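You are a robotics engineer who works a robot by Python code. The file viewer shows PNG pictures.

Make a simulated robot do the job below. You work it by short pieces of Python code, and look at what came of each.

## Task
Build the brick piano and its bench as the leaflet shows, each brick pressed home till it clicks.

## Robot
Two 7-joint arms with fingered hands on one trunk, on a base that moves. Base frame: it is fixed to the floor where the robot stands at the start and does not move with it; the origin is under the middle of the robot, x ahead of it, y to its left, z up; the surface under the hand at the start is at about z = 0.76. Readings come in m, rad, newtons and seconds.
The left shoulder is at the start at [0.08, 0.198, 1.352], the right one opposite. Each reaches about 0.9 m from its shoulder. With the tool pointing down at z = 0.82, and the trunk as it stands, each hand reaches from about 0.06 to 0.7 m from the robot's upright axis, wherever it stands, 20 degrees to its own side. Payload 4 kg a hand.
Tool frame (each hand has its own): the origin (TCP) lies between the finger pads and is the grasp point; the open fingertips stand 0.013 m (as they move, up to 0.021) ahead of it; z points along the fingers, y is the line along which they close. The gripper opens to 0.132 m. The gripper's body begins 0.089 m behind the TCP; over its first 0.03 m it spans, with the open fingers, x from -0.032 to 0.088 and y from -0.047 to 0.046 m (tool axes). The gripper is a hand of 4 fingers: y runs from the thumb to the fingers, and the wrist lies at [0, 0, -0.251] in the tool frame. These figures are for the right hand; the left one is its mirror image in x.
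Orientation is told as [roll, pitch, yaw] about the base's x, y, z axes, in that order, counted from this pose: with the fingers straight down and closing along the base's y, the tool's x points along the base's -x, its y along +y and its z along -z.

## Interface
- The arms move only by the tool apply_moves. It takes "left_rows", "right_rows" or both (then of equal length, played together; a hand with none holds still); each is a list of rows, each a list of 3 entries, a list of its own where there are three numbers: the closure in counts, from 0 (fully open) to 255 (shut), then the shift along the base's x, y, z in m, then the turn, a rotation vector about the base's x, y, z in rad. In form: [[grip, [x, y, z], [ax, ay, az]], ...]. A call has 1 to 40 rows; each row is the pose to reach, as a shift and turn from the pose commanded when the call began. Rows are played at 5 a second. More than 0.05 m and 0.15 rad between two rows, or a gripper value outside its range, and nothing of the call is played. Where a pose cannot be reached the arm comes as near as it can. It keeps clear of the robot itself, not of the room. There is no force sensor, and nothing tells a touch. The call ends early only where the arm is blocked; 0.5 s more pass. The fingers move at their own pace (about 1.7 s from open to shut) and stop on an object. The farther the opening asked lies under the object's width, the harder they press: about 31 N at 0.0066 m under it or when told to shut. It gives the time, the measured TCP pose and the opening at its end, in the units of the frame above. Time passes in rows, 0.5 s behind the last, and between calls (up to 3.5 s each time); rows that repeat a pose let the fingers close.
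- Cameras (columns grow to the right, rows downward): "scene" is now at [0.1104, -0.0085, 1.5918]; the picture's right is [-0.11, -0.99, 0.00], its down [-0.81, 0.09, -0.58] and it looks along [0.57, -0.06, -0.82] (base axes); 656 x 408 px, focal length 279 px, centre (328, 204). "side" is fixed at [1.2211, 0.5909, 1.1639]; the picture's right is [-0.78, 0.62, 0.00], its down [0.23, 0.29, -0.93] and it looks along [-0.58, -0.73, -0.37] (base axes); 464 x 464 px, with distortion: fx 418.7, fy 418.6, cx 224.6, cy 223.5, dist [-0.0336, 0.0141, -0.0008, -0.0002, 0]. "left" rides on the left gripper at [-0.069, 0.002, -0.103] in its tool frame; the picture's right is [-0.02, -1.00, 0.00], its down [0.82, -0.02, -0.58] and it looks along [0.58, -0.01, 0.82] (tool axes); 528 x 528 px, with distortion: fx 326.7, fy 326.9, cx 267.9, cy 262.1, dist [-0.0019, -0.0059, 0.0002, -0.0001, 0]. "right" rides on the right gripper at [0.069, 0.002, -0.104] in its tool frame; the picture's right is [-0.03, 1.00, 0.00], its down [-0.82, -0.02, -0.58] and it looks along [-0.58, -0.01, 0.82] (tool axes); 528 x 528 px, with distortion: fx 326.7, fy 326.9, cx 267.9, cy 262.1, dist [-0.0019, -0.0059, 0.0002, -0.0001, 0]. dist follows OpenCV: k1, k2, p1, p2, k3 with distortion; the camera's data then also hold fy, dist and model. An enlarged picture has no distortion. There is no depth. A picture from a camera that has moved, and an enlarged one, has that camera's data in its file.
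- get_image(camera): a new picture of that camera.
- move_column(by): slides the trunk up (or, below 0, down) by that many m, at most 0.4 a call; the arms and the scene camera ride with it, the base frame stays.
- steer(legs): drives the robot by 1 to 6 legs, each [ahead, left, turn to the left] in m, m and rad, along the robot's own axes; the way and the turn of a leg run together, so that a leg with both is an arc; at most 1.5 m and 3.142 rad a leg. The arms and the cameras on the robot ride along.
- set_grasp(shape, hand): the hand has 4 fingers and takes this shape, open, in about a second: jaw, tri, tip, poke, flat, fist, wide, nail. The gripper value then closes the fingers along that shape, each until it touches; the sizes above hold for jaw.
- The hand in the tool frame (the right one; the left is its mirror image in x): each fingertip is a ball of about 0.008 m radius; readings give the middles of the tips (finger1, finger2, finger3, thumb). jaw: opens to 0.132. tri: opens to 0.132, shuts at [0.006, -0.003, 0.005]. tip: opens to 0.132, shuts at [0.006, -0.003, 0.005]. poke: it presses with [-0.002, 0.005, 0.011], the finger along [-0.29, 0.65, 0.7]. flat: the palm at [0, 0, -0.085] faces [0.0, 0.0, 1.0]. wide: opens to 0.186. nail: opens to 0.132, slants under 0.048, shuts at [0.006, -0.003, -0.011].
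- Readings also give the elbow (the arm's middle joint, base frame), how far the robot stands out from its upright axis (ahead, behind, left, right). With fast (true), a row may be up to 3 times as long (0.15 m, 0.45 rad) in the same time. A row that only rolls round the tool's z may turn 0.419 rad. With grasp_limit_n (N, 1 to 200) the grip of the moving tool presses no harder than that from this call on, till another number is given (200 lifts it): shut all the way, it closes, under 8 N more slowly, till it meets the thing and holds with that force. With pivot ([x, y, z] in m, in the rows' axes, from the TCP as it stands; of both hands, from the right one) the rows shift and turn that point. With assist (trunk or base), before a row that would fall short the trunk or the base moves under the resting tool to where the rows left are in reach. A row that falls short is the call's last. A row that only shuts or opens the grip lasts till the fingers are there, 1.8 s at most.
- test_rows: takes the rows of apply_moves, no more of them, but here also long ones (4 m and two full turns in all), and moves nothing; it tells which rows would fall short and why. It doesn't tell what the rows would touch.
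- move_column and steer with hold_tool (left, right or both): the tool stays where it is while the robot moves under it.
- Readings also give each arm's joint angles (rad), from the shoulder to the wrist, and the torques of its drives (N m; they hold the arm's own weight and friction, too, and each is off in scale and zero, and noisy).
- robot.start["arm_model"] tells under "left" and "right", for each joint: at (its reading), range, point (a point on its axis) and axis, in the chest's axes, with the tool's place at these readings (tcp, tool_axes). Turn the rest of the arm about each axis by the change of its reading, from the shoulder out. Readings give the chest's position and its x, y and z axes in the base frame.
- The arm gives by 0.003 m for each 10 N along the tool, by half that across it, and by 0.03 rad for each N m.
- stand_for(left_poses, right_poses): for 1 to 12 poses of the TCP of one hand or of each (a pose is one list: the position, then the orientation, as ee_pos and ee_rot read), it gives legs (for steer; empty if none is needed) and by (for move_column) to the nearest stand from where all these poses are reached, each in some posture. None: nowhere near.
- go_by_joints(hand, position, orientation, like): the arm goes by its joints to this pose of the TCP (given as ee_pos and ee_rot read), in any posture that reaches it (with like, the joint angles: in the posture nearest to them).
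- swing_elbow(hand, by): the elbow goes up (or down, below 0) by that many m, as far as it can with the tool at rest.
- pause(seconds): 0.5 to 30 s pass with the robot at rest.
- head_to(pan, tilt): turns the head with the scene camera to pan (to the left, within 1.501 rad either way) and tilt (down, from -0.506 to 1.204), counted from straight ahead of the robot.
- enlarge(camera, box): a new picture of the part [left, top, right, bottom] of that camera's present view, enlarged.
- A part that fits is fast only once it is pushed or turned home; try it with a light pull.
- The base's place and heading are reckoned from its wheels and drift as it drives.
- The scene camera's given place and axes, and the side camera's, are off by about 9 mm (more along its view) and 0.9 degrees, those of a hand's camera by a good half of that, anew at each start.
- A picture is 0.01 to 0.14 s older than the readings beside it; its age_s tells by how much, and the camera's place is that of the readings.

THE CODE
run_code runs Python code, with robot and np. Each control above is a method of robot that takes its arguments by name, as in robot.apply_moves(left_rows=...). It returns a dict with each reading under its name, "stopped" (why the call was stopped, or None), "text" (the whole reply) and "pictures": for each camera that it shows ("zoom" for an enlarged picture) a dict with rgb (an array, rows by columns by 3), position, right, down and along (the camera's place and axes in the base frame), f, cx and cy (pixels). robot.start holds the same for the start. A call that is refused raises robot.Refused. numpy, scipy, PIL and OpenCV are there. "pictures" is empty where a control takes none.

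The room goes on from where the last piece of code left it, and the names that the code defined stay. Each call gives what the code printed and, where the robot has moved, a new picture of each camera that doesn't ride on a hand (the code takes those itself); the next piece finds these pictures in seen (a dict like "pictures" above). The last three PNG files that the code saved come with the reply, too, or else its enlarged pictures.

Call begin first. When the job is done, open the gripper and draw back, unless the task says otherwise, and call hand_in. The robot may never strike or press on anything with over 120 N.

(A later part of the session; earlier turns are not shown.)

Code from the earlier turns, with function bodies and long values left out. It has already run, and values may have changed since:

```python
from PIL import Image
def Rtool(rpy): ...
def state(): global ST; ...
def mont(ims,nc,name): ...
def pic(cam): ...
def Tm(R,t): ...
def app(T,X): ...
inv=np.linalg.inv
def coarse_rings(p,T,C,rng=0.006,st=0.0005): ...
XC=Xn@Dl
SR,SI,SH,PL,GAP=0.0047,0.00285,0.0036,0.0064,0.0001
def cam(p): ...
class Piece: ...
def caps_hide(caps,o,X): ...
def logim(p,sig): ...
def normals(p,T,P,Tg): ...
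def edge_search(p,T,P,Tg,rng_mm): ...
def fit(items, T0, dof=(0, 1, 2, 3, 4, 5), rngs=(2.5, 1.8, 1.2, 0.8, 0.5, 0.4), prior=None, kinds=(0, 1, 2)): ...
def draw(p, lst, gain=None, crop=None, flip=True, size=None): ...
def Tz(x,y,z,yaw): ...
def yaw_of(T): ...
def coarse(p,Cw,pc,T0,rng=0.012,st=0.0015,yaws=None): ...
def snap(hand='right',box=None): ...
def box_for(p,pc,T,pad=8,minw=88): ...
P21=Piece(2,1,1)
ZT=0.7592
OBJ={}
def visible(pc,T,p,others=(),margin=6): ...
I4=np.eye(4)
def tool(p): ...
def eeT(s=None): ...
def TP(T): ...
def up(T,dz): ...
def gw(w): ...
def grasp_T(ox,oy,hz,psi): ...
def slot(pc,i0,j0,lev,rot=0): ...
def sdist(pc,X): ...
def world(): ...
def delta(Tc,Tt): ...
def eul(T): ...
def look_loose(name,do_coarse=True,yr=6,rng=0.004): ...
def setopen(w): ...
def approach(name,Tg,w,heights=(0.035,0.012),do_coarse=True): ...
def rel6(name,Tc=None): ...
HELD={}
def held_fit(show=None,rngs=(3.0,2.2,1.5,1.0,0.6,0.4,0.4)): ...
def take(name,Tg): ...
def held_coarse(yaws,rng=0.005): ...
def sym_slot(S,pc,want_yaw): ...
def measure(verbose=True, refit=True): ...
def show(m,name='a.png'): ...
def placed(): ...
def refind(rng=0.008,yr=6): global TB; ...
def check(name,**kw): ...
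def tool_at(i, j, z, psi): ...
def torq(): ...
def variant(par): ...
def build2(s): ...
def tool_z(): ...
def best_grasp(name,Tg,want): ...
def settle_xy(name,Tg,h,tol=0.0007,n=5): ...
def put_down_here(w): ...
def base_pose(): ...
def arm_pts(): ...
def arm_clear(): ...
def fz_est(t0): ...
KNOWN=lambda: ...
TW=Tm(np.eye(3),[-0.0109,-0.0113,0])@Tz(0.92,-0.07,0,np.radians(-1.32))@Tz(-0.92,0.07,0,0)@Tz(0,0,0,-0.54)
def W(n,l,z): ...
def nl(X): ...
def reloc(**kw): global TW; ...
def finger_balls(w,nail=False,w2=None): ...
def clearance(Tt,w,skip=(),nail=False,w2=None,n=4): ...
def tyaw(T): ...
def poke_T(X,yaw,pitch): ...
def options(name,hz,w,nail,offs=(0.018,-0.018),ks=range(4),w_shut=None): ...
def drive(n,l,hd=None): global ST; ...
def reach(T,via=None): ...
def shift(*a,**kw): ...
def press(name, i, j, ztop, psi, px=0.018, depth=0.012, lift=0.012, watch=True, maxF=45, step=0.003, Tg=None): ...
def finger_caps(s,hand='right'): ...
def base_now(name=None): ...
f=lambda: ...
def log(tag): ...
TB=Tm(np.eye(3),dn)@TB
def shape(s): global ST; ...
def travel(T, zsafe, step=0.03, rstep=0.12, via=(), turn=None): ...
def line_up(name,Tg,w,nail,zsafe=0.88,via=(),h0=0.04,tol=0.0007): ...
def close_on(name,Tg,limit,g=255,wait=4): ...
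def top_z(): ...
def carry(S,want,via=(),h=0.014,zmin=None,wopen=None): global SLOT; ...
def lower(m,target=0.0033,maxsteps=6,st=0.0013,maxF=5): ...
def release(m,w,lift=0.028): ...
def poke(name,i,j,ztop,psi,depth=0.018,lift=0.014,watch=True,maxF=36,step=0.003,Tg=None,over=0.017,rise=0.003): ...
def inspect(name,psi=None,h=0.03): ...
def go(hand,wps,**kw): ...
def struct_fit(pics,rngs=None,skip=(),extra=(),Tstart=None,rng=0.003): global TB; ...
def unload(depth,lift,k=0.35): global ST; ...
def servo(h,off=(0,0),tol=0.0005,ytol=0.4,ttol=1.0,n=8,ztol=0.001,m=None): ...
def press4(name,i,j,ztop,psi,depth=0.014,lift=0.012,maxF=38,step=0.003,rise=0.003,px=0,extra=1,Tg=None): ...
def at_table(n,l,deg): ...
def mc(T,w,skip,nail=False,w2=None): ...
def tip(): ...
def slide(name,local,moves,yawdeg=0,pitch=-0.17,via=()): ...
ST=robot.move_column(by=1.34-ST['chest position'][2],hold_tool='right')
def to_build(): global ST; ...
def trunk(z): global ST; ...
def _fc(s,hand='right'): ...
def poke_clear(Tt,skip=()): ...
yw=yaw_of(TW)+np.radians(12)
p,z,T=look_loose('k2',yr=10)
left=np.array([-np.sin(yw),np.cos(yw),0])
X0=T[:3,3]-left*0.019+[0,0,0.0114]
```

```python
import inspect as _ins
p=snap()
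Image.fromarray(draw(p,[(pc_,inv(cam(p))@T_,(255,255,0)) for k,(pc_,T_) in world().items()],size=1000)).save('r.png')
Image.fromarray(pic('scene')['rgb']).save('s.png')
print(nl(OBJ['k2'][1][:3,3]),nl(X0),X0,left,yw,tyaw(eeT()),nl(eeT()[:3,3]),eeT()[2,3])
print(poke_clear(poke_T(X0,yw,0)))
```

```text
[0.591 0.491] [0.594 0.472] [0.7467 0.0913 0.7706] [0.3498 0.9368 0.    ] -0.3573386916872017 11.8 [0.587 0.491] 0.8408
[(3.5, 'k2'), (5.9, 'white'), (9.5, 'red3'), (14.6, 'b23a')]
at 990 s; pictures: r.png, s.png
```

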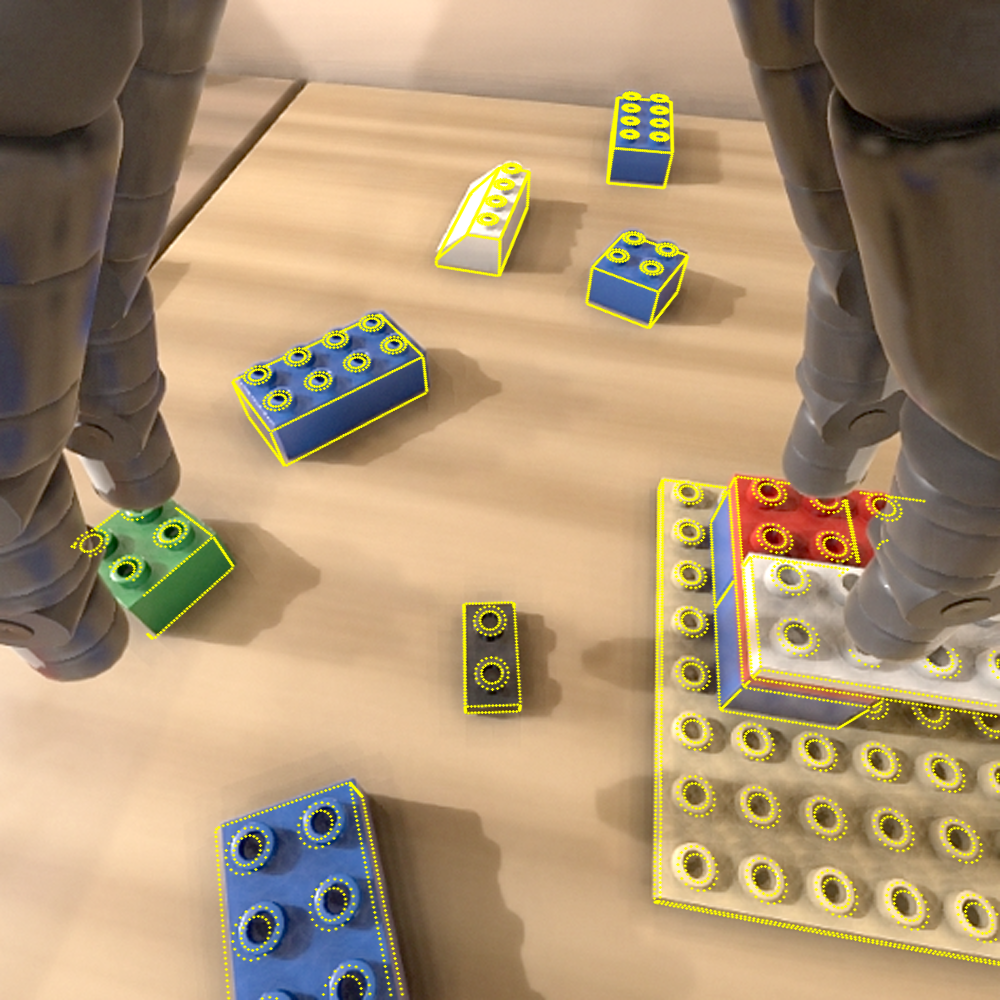

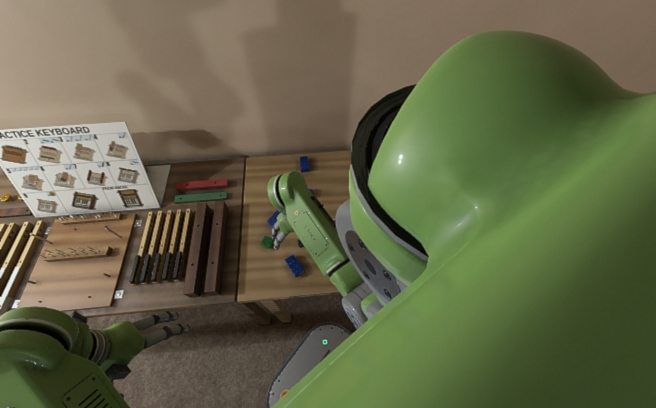

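```python
Tw=tool(p); shape('poke'); state()
shift(delta(Tw,up(poke_T(X0,yw,0),0.03))[0],step=0.01)
p,z,T=look_loose('k2',False); d,_=delta(tool(p),poke_T(X0,yw,0)); print(d, nl(T[:3,3]))
Image.fromarray(draw(p,[(pc_,inv(cam(p))@T_,(255,255,0)) for k,(pc_,T_) in world().items()],size=900)).save('r.png')
```

```text
k2 [0.7521 0.1095 0.7592] 2.7932 {'n': 174, 'inl': 0.94, 'med': 0.045}
[ 0.001   0.0004 -0.0294] [0.589 0.491]
at 994 s; pictures: scene, side, r.png
```

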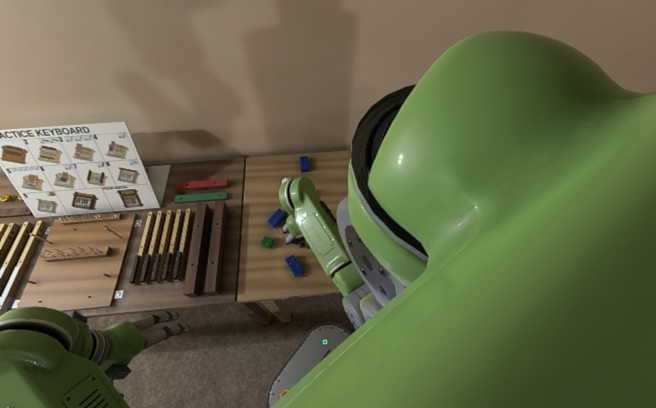

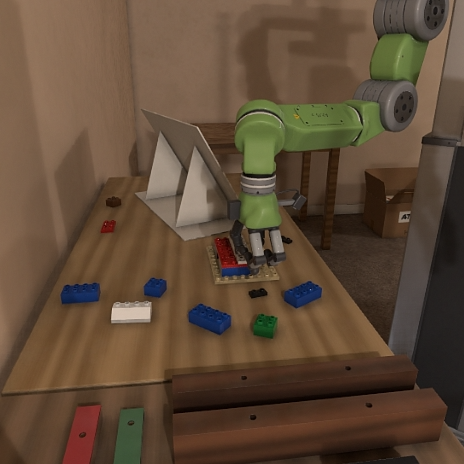

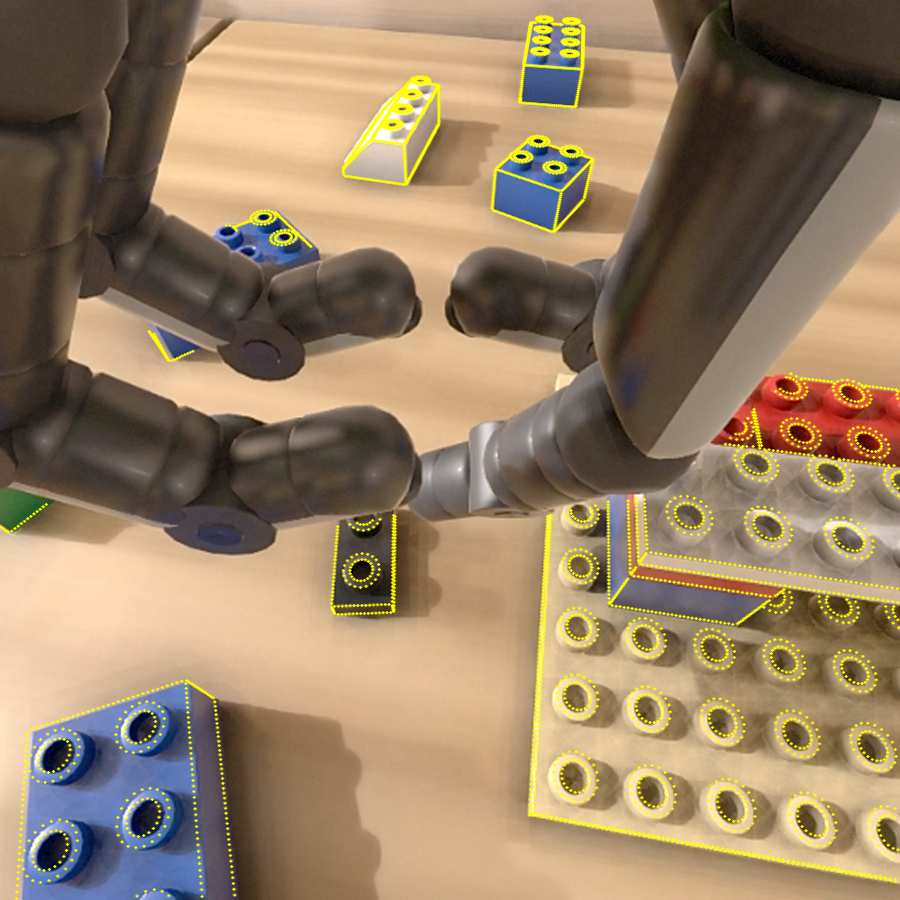

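```python
T=OBJ['k2'][1]; X0=T[:3,3]-left*0.019; X0[2]=ZT+0.0114
d,_=delta(tool(p),poke_T(X0,yw,0)); print(d)
shift([d[0],d[1],d[2]+0.012],step=0.006); shift([0,0,-0.012],step=0.003)
pa=snap()
shift(left*0.021,step=0.002); pb=snap()
shift(-left*0.003+[0,0,0.004],step=0.002); shift([0,0,0.056],step=0.008); shape('jaw'); state()
OBJ['k2'][1]=Tm(np.eye(3),left*0.017)@T
p,z,T=look_loose('k2',yr=30,rng=0.01); print(nl(T[:3,3]),np.degrees(yaw_of(T)-yaw_of(TW)))
mont([pa['rgb'],pb['rgb'],draw(p,[(pc_,inv(cam(p))@T_,(255,255,0)) for k,(pc_,T_) in world().items()],size=528)],3,'r.png')
options('k2',-0.0019,0.024,True,ks=(0,2),w_shut=0.0)
```

```text
[-0.0003  0.0008 -0.0294]
k2 [0.7578 0.1249 0.7592] 2.7244 {'n': 237, 'inl': 0.94, 'med': 0.035}
[0.586 0.507] 188.56886355804698
0 0.018 -171.4 [('b24c', -6.0), ('table', -0.0), ('base', 12.2), ('white', 14.6)] [('b24c', -7.3), ('table', -0.0)]
0 -0.018 -171.4 [('table', -0.0), ('green', 13.9), ('white', 14.6), ('base', 16.2)] [('table', -0.0), ('green', 20.3)]
2 0.018 8.6 [('table', -0.0), ('green', 13.9), ('white', 14.6), ('base', 16.2)] [('table', -0.0), ('green', 20.3)]
2 -0.018 8.6 [('b24c', -6.0), ('table', -0.0), ('base', 12.2), ('white', 14.6)] [('b24c', -7.3), ('table', -0.0)]
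at 1003 s; pictures: scene, side, r.png
```

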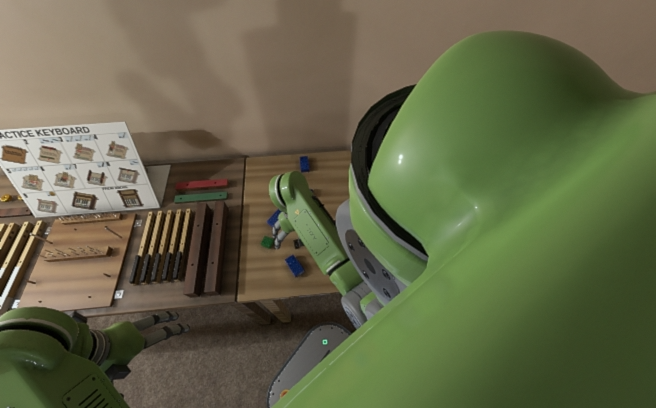

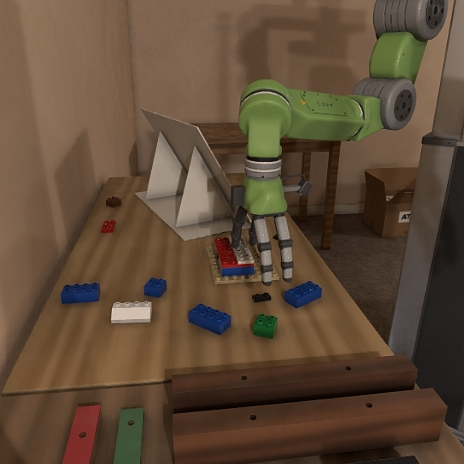

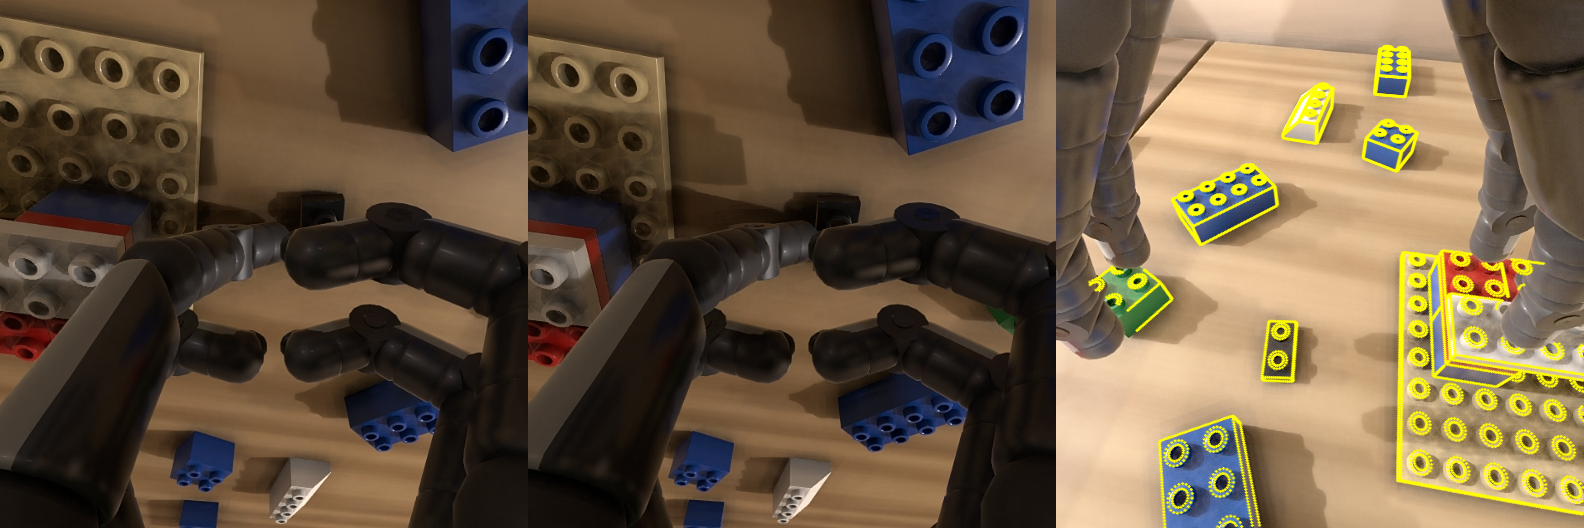

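```python
Tg=grasp_T(0,0,-0.0017,np.pi)@Tz(-0.018,0,0,0)
S=slot(P21,2,4,5)
for k in (0,2):
    for h in (0.0033,0.0055):
        Tt=TB@S@Tz(0,0,h,k*np.pi/2)@Tg
        print(k,h,tyaw(Tt),clearance(Tt,0.0155,skip=['k2'],nail=True,w2=0.0),clearance(Tt,0.024,skip=['k2'],nail=True))
r=line_up('k2',Tg,0.025,True,zsafe=0.84)
p=snap(); Image.fromarray(draw(p,[(OBJ['k2'][0],inv(cam(p))@OBJ['k2'][1],(255,255,0))],size=900)).save('r.png')
```

```text
0 0.0033 91.1 [('white', -0.1), ('red3', 5.5), ('red4', 5.5), ('b22a', 11.9)] [('white', -0.8), ('red3', 5.4), ('red4', 5.4), ('b23a', 11.8)]
0 0.0055 91.1 [('white', 1.5), ('red3', 7.7), ('red4', 7.7), ('b22a', 14.1)] [('white', 1.2), ('red3', 7.6), ('red4', 7.6), ('b23a', 14.0)]
2 0.0033 -88.9 [('white', -0.8), ('red3', 5.5), ('red4', 5.5), ('b23a', 11.9)] [('white', -1.0), ('red4', 5.4), ('red3', 5.4), ('b22a', 11.8)]
2 0.0055 -88.9 [('white', 1.2), ('red3', 7.7), ('red4', 7.7), ('b23a', 14.1)] [('white', 1.2), ('red4', 7.6), ('red3', 7.6), ('b22a', 14.0)]
k2 [0.7573 0.1251 0.7592] 2.7234 {'n': 205, 'inl': 0.94, 'med': 0.049}
k2 [0.7579 0.1249 0.7592] 2.7229 {'n': 205, 'inl': 0.95, 'med': 0.042}
arm axis to leaflet 0.302 seg 4 pts(n,l,z) [[0.329, 0.346, 1.405], [0.298, 0.327, 1.241], [0.343, 0.354, 1.077], [0.604, 0.51, 1.031]]
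clearance [('table', 0.2), ('green', 13.7), ('white', 14.6), ('base', 16.1)]
k2 [0.7581 0.1258 0.7592] 2.722 {'n': 203, 'inl': 0.94, 'med': 0.034}
k2 [0.7571 0.1249 0.7592] 2.7226 {'n': 204, 'inl': 0.93, 'med': 0.056}
left [0.1 0.2 0.2] [ 1.  1. -1.]
k2 [0.7587 0.1246 0.7593] 2.7231 {'n': 204, 'inl': 0.92, 'med': 0.055}
at grasp [ 0.5  0.1 -0.3]
at 1014 s; pictures: scene, side, r.png
```

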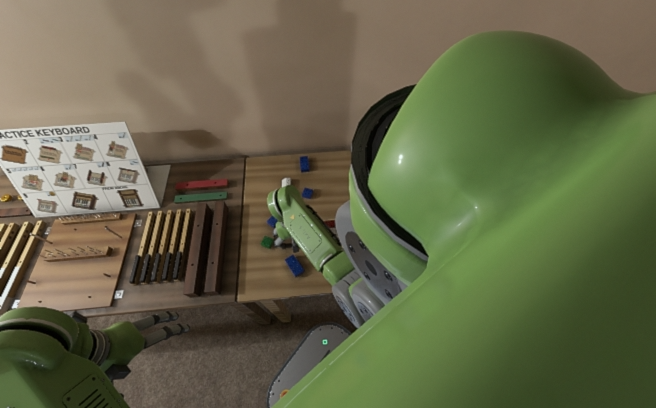

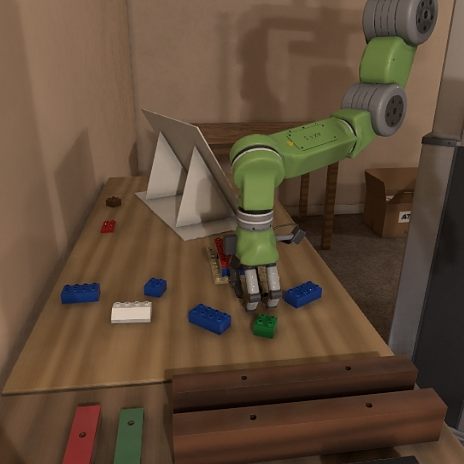

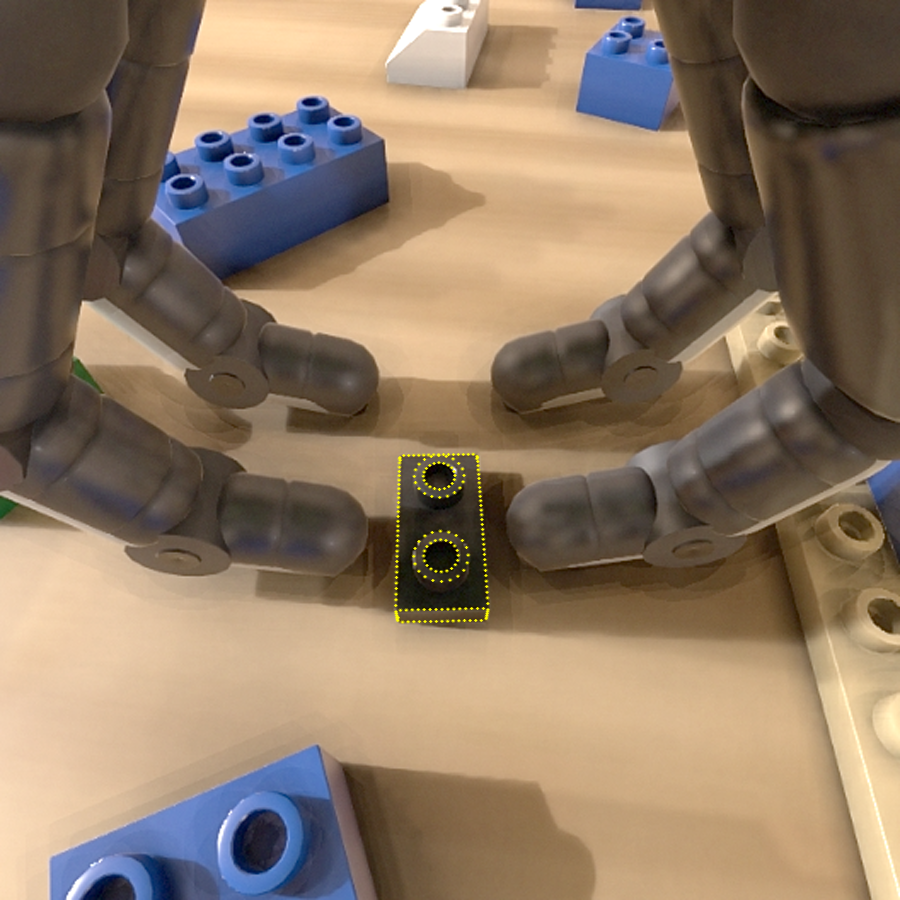

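```python
r=close_on('k2',Tg,5,wait=5)
p,z=held_fit()
mont([draw(p,[(HELD['pc'],inv(XC)@HELD['T'],(255,255,0))],size=700),draw(z,[(HELD['pc'],inv(XC)@HELD['T'],(255,255,0))],size=700)],2,'r.png')
print(eeT()[2,3]-ZT, ST['right_fingertips'])
```

```text
shut 0.0064 [[0.0185, 0.0123, -0.0117], [-0.0186, 0.0059, -0.0115], [-0.0182, -0.0062, -0.0114], [0.0186, -0.0142, -0.0116]]
held: tool in piece mm [-17.77   0.17  -1.87] deg [   0.23    0.17 -179.95] {'n': 166, 'inl': 0.92, 'med': 0.024} w 0.0064
held: tool in piece mm [-18.02   0.33   0.54] deg [ -0.69   0.09 179.87] {'n': 167, 'inl': 0.95, 'med': 0.027} w 0.006
held: tool in piece mm [-18.03   0.37   0.5 ] deg [ -1.11   0.17 179.87] {'n': 167, 'inl': 0.9, 'med': 0.021} w 0.006
held: tool in piece mm [-18.08   0.4    0.47] deg [ -1.27   0.06 179.85] {'n': 166, 'inl': 0.9, 'med': 0.019} w 0.006
held: tool in piece mm [-18.08   0.42   0.47] deg [ -1.34   0.05 179.83] {'n': 167, 'inl': 0.9, 'med': 0.02} w 0.006
underside over table mm 9.8
held: tool in piece mm [-18.08   0.42   0.48] deg [ -1.36   0.06 179.82] {'n': 167, 'inl': 0.89, 'med': 0.019} w 0.006
0.009099999999999997 [[0.0183, 0.0127, -0.0111], [-0.0186, 0.0059, -0.0115], [-0.0182, -0.0062, -0.0114], [0.018, -0.0131, -0.0106]]
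at 1022 s; pictures: scene, side, a.png, r.png
```

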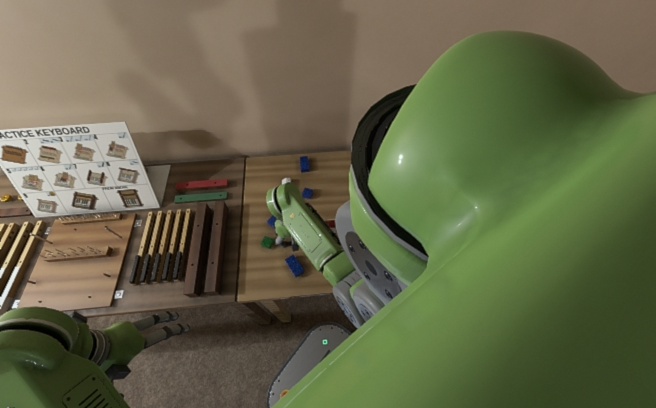

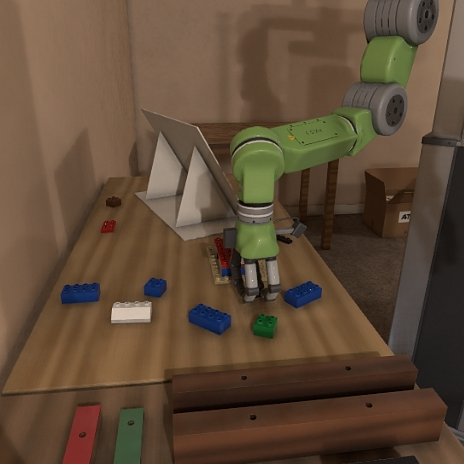

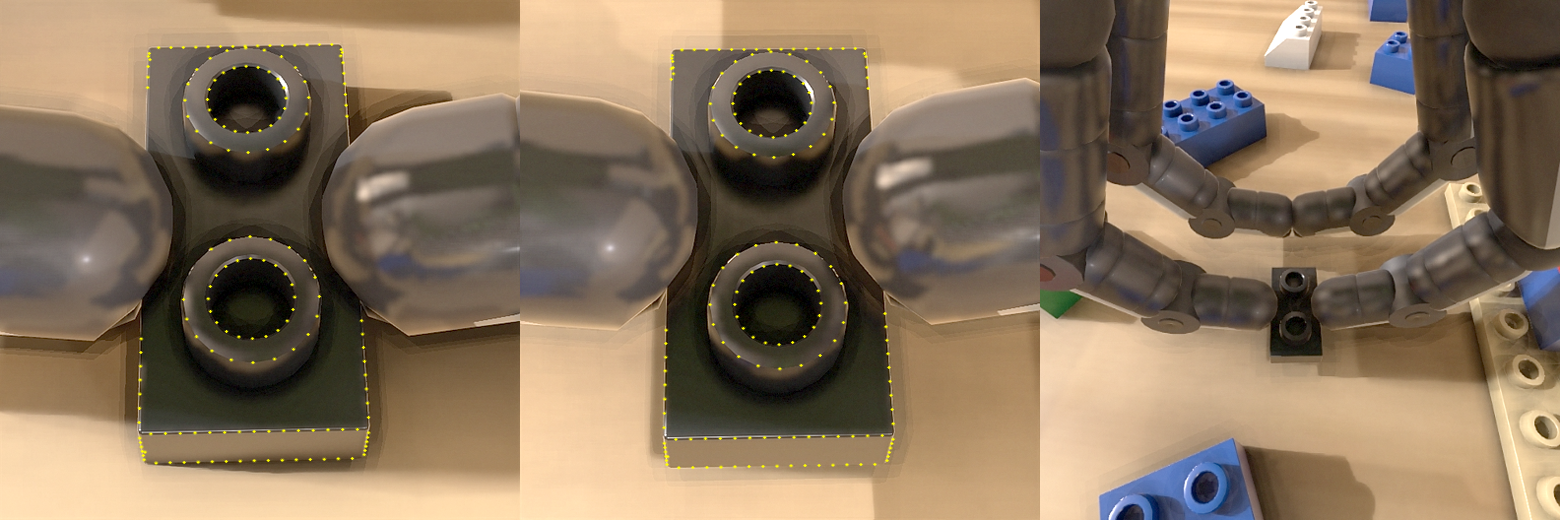

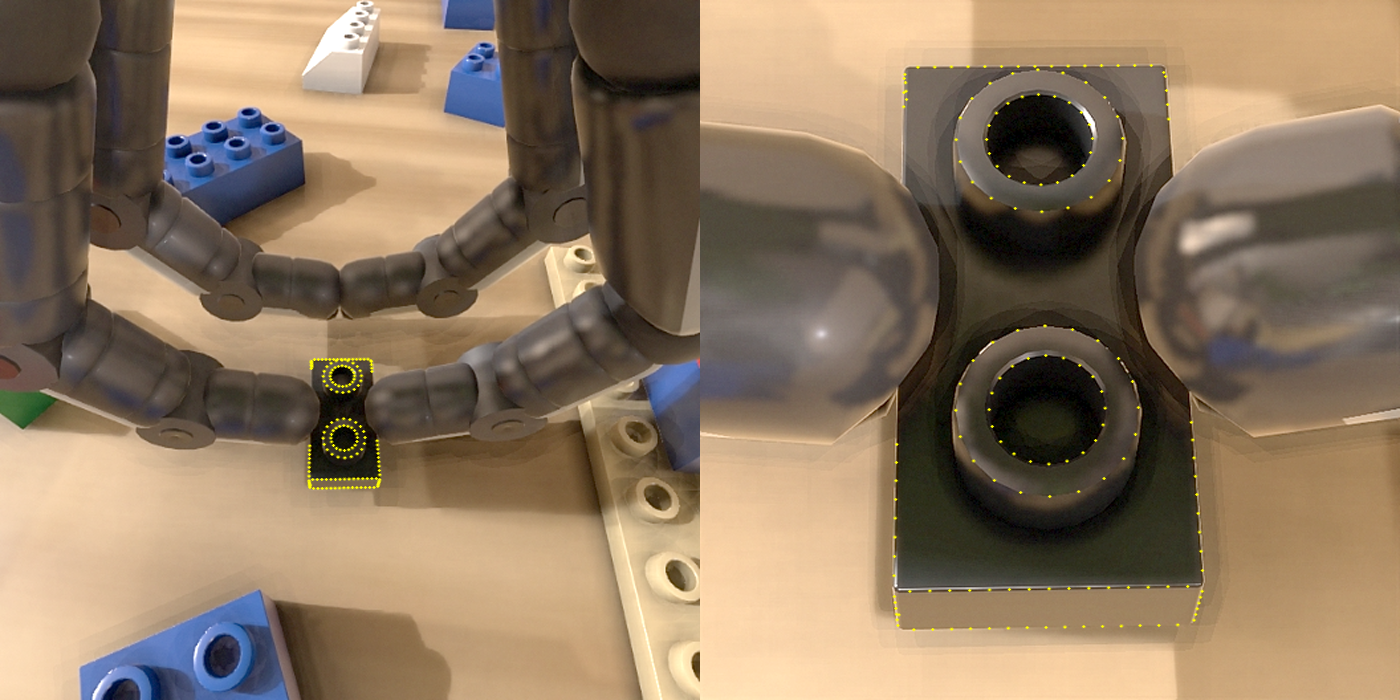

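```python
print(ST['right_joint angles'] if 'right_joint angles' in ST else [k for k in ST.keys()])
S=slot(P21,2,4,5)
for k in (0,2):
    Tt=TB@S@Tz(0,0,0.014,k*np.pi/2)@inv(HELD['T']); print(tyaw(Tt),reach(Tt))
```

```text
[0.272, -0.202, 0.29, 1.422, 2.569, 1.82, 1.386]
90.9 every row is in reach
-89.1 every row is in reach
at 1022 s; pictures: scene, side
```

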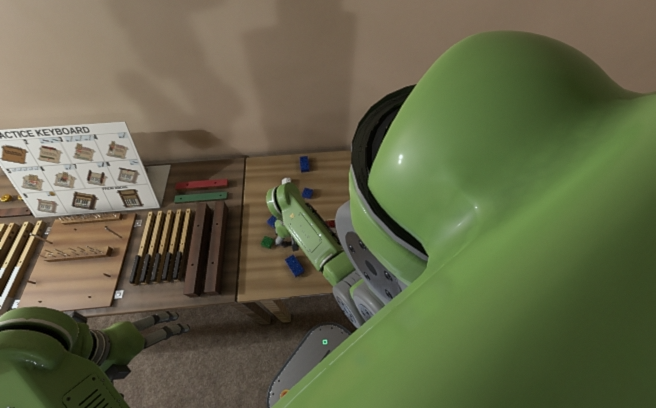

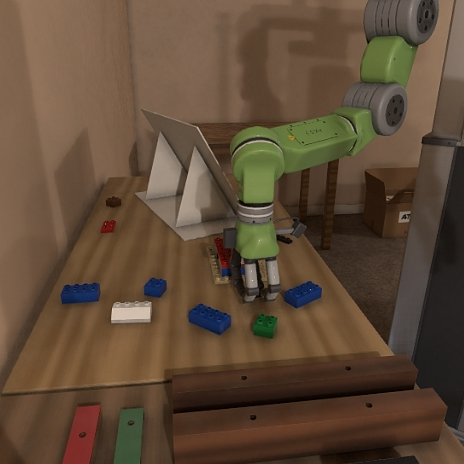

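```python
m=carry(S,91,wopen=0.024)
print(type(m))
```

```text
place yaw 90.9
held: tool in piece mm [-18.14  -0.01   1.74] deg [ -2.62   0.11 179.86] {'n': 169, 'inl': 0.94, 'med': 0.022} w 0.004
refind [ 0.6939 -0.0053  0.7592] -2.1183
off i,j,z mm [ 0.07  0.55 29.31] deg [-1.37  0.16 -0.12] fit 0.89 0.93 base [ 0.6938 -0.0051  0.7599] -2.1191 tcp-in-piece [-18.2  -0.    1.7]
clearance held [('white', 3.5), ('red3', 9.2), ('red4', 10.3), ('b22a', 15.4)] open [('white', 2.0), ('red3', 8.4), ('red4', 10.0), ('b22a', 14.8)]
off i,j,z mm [-0.46 -0.04 13.8 ] deg [ 0.09 -0.02  0.28] fit 0.89 0.93 base [ 0.6948 -0.0041  0.7604] -2.1175 tcp-in-piece [-18.2  -0.    1.8]
<class 'dict'>
at 1029 s; pictures: scene, side, a.png
```

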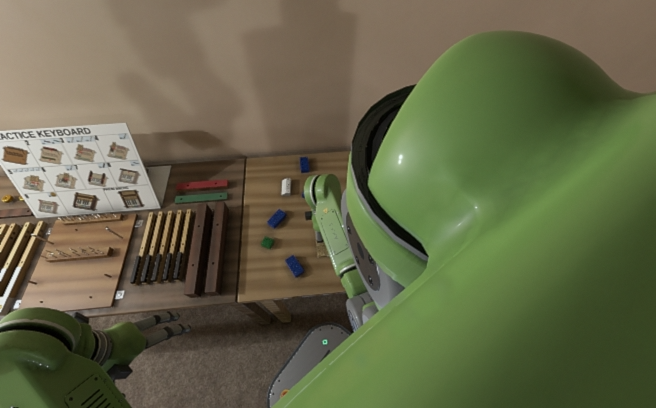

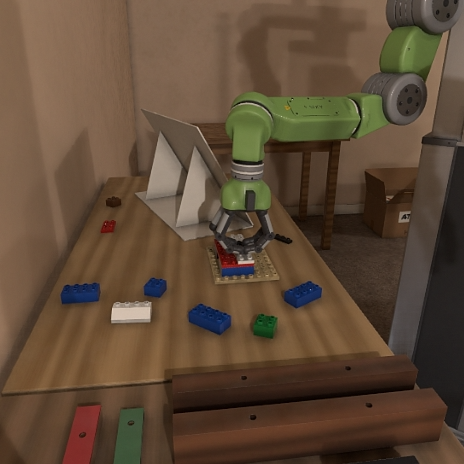

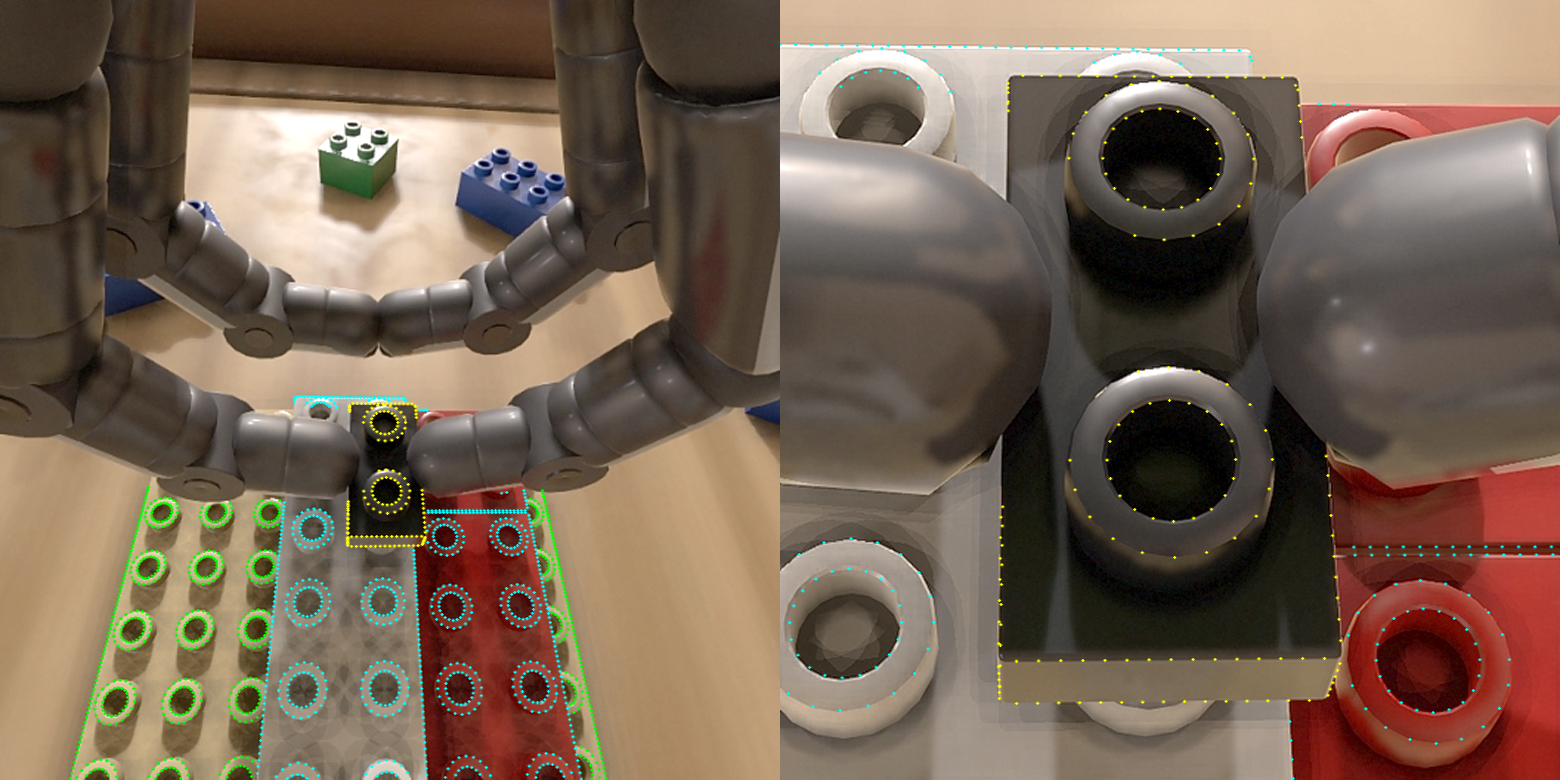

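```python
m=servo(0.006,m=m,tol=0.0004,ytol=0.6,ttol=1.5)
m=lower(m,maxF=6,target=0.0035)
show(m)
```

```text
off i,j,z mm [0.22 0.53 5.55] deg [ 1.39 -0.13  0.31] fit 0.86 0.94 base [ 0.6933 -0.0042  0.7599] -2.1186 tcp-in-piece [-18.1   0.    1.6]
off i,j,z mm [-0.41 -0.09  6.35] deg [ 1.72 -0.08  0.3 ] fit 0.84 0.97 base [ 0.6932 -0.0034  0.7601] -2.1181 tcp-in-piece [-18.1  -0.    1.6]
off i,j,z mm [-0.32 -0.22  6.13] deg [-0.08  0.14 -0.25] fit 0.83 0.97 base [ 0.6938 -0.0051  0.7605] -2.1182 tcp-in-piece [-18.1  -0.    1.6]
off i,j,z mm [ 0.04 -0.07  5.04] deg [-0.12  0.01 -0.27] fit 0.85 0.96 base [ 0.693  -0.0044  0.7591] -2.1177 tcp-in-piece [-18.1  -0.    1.7]
   cmd 1.3 F [-0.5  0.1  0.4]
off i,j,z mm [-0.01 -0.11  3.53] deg [ 0.22  0.99 -0.23] fit 0.85 0.97 base [ 0.6932 -0.0045  0.76  ] -2.1167 tcp-in-piece [-18.    0.    1.3]
   cmd 2.6 F [ 1.4  0.2 -0.6]
off i,j,z mm [-0.11 -0.11  2.95] deg [ 0.34  0.66 -0.22] fit 0.83 0.97 base [ 0.6949 -0.0065  0.7588] -2.1176 tcp-in-piece [-18.   -0.1   1.3]
   cmd 3.9 F [-0.3 -1.2  2.2]
at 1034 s; pictures: scene, side, a.png
```

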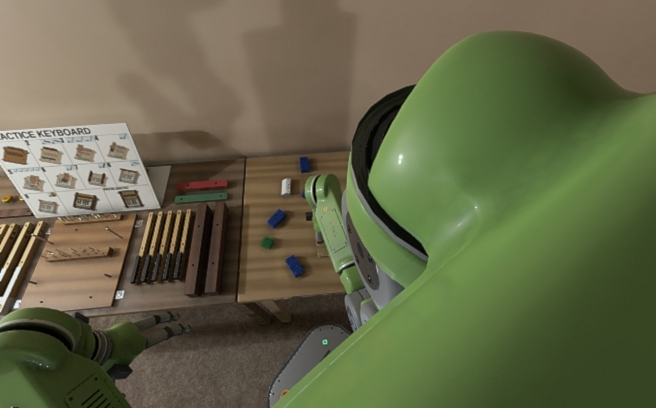

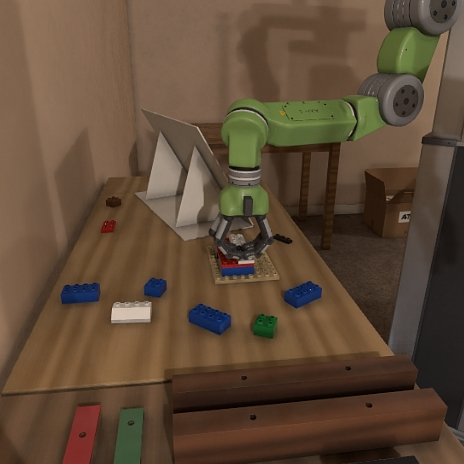

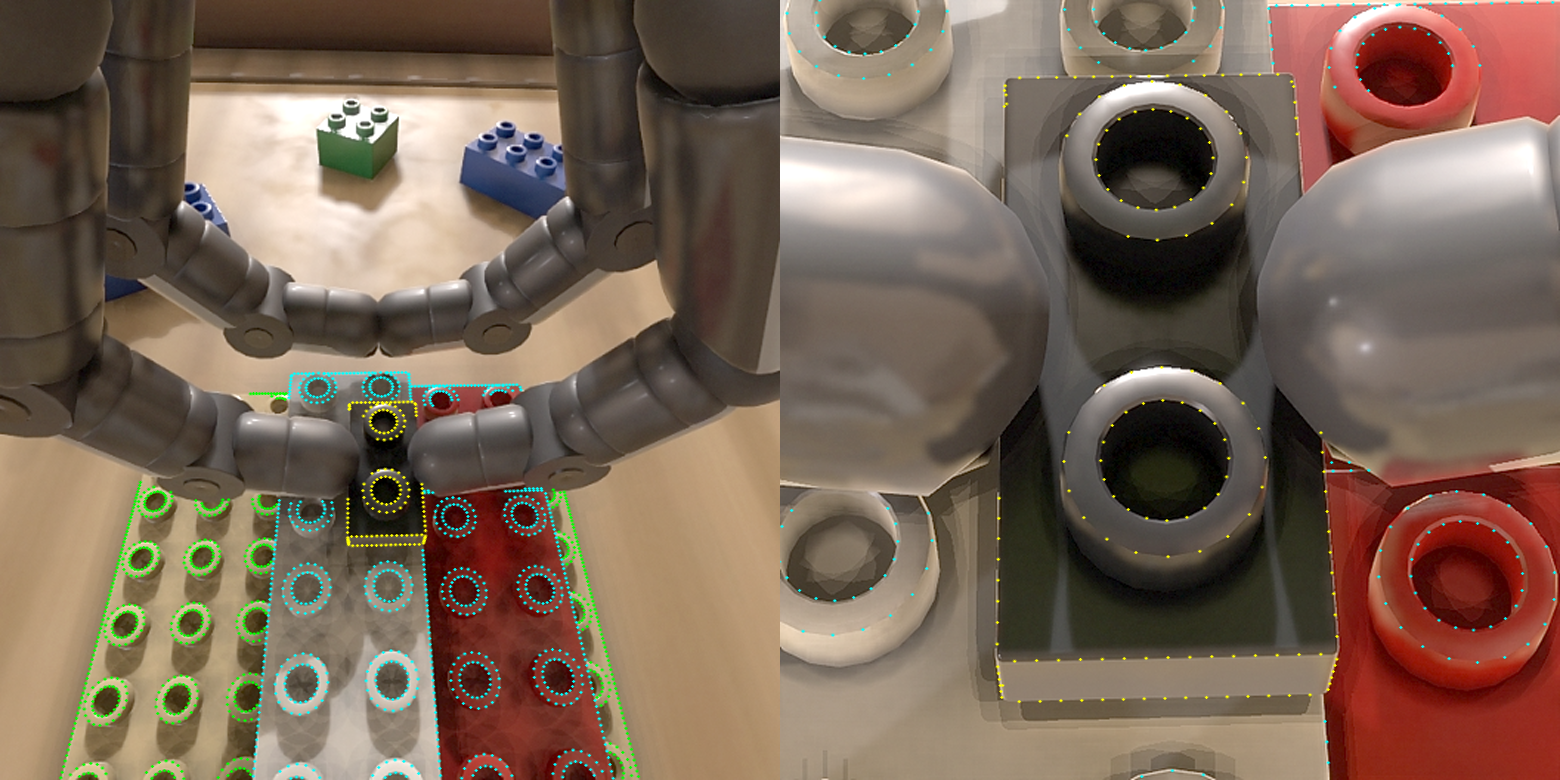

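```python
r=release(m,0.022)
```

```text
refind [ 0.6929 -0.0045  0.7592] -2.1132
k2 off i,j,z mm [ 0.02 -0.21  2.9 ] deg [-0.93  0.03 -0.15] fit 0.88 0.95 base [ 0.6926 -0.0041  0.7601] -2.1172
   on-grid fit: z 2.86 deg [ 0.46  0.05 -0.  ] corner gaps [2.81 2.94 2.78 2.91] 0.98
at 1037 s; pictures: scene, side, a.png
```

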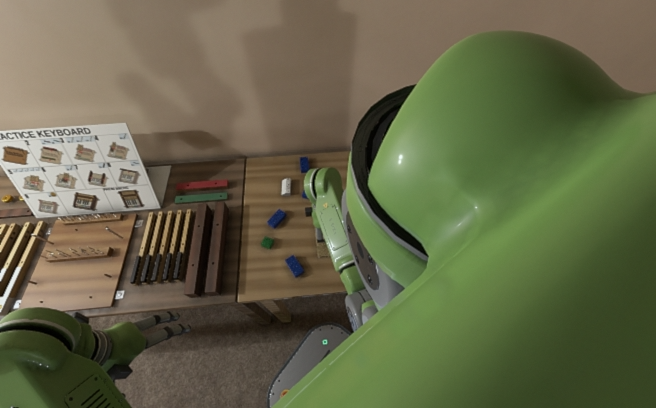

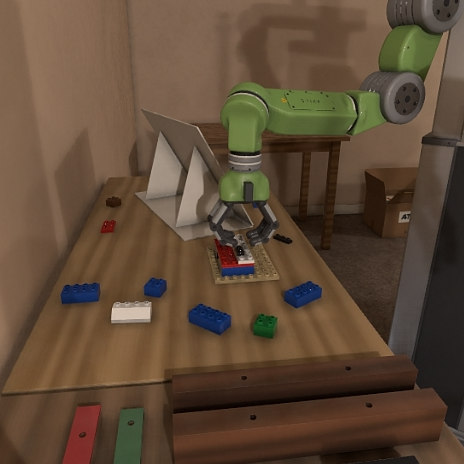

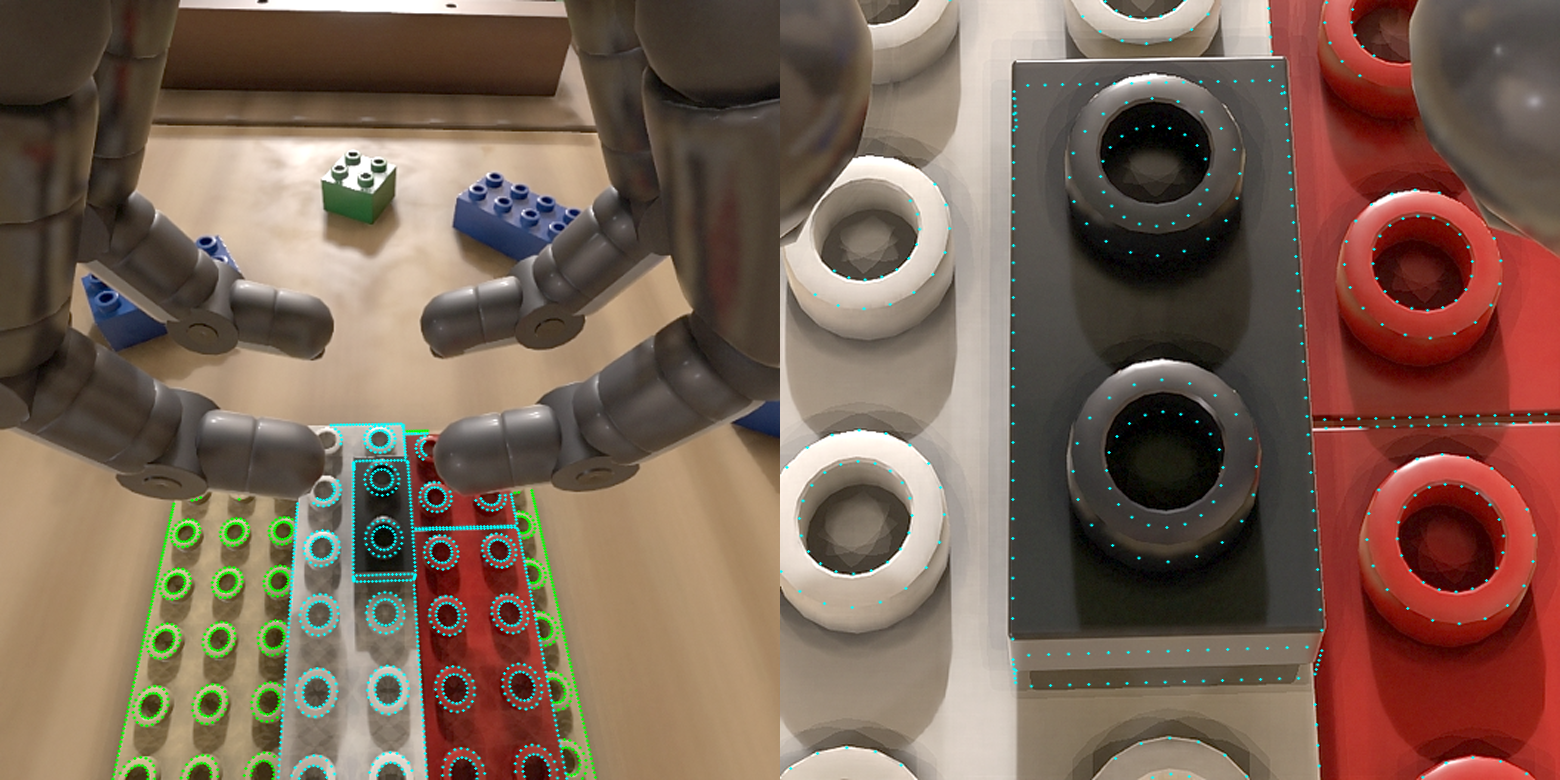

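```python
press4('k2',2.5,4,PL*7,0,depth=0.015,maxF=24,px=0.018,Tg=Tz(0,0,0.002,0))
m=inspect('k2')
```

```text
press clearance [('white', 6.7), ('red3', 13.1), ('red4', 13.1), ('b22a', 19.5)]
press at 2.5 4 left [ 0.6 -0.4 -5.1] 0.89
   depth 0 F [ 1.1 -0.5 -1.8] tcp over top 19.9
   on-grid fit: z 2.88 deg [-1.58  0.83 -0.02] corner gaps [3.32 2.89 2.86 2.44] 1.0
   depth 3 F [ 1.6 -0.2  1.8] tcp over top 20.2
   on-grid fit: z -0.55 deg [-6.96  0.43 -0.02] corner gaps [ 0.51 -1.37  0.27 -1.61] 0.88
   depth 6 F [1.1 0.9 5.1] tcp over top 17.9
   on-grid fit: z -0.41 deg [-2.1   0.28 -0.  ] corner gaps [-0.05 -0.62 -0.21 -0.77] 0.98
refind [ 0.6931 -0.0043  0.7592] -2.1208
baseplate n,l [0.601 0.363] 1.0
k2 off i,j,z mm [-0.04  0.11 -0.11] deg [0.52 0.12 0.18] fit 0.85 0.88 base [ 0.6925 -0.0053  0.7594] -2.1173
   on-grid fit: z 0.09 deg [ 0.41 -0.15 -0.  ] corner gaps [-0.    0.11  0.08  0.19] 0.94
at 1059 s; pictures: scene, side, a.png
```

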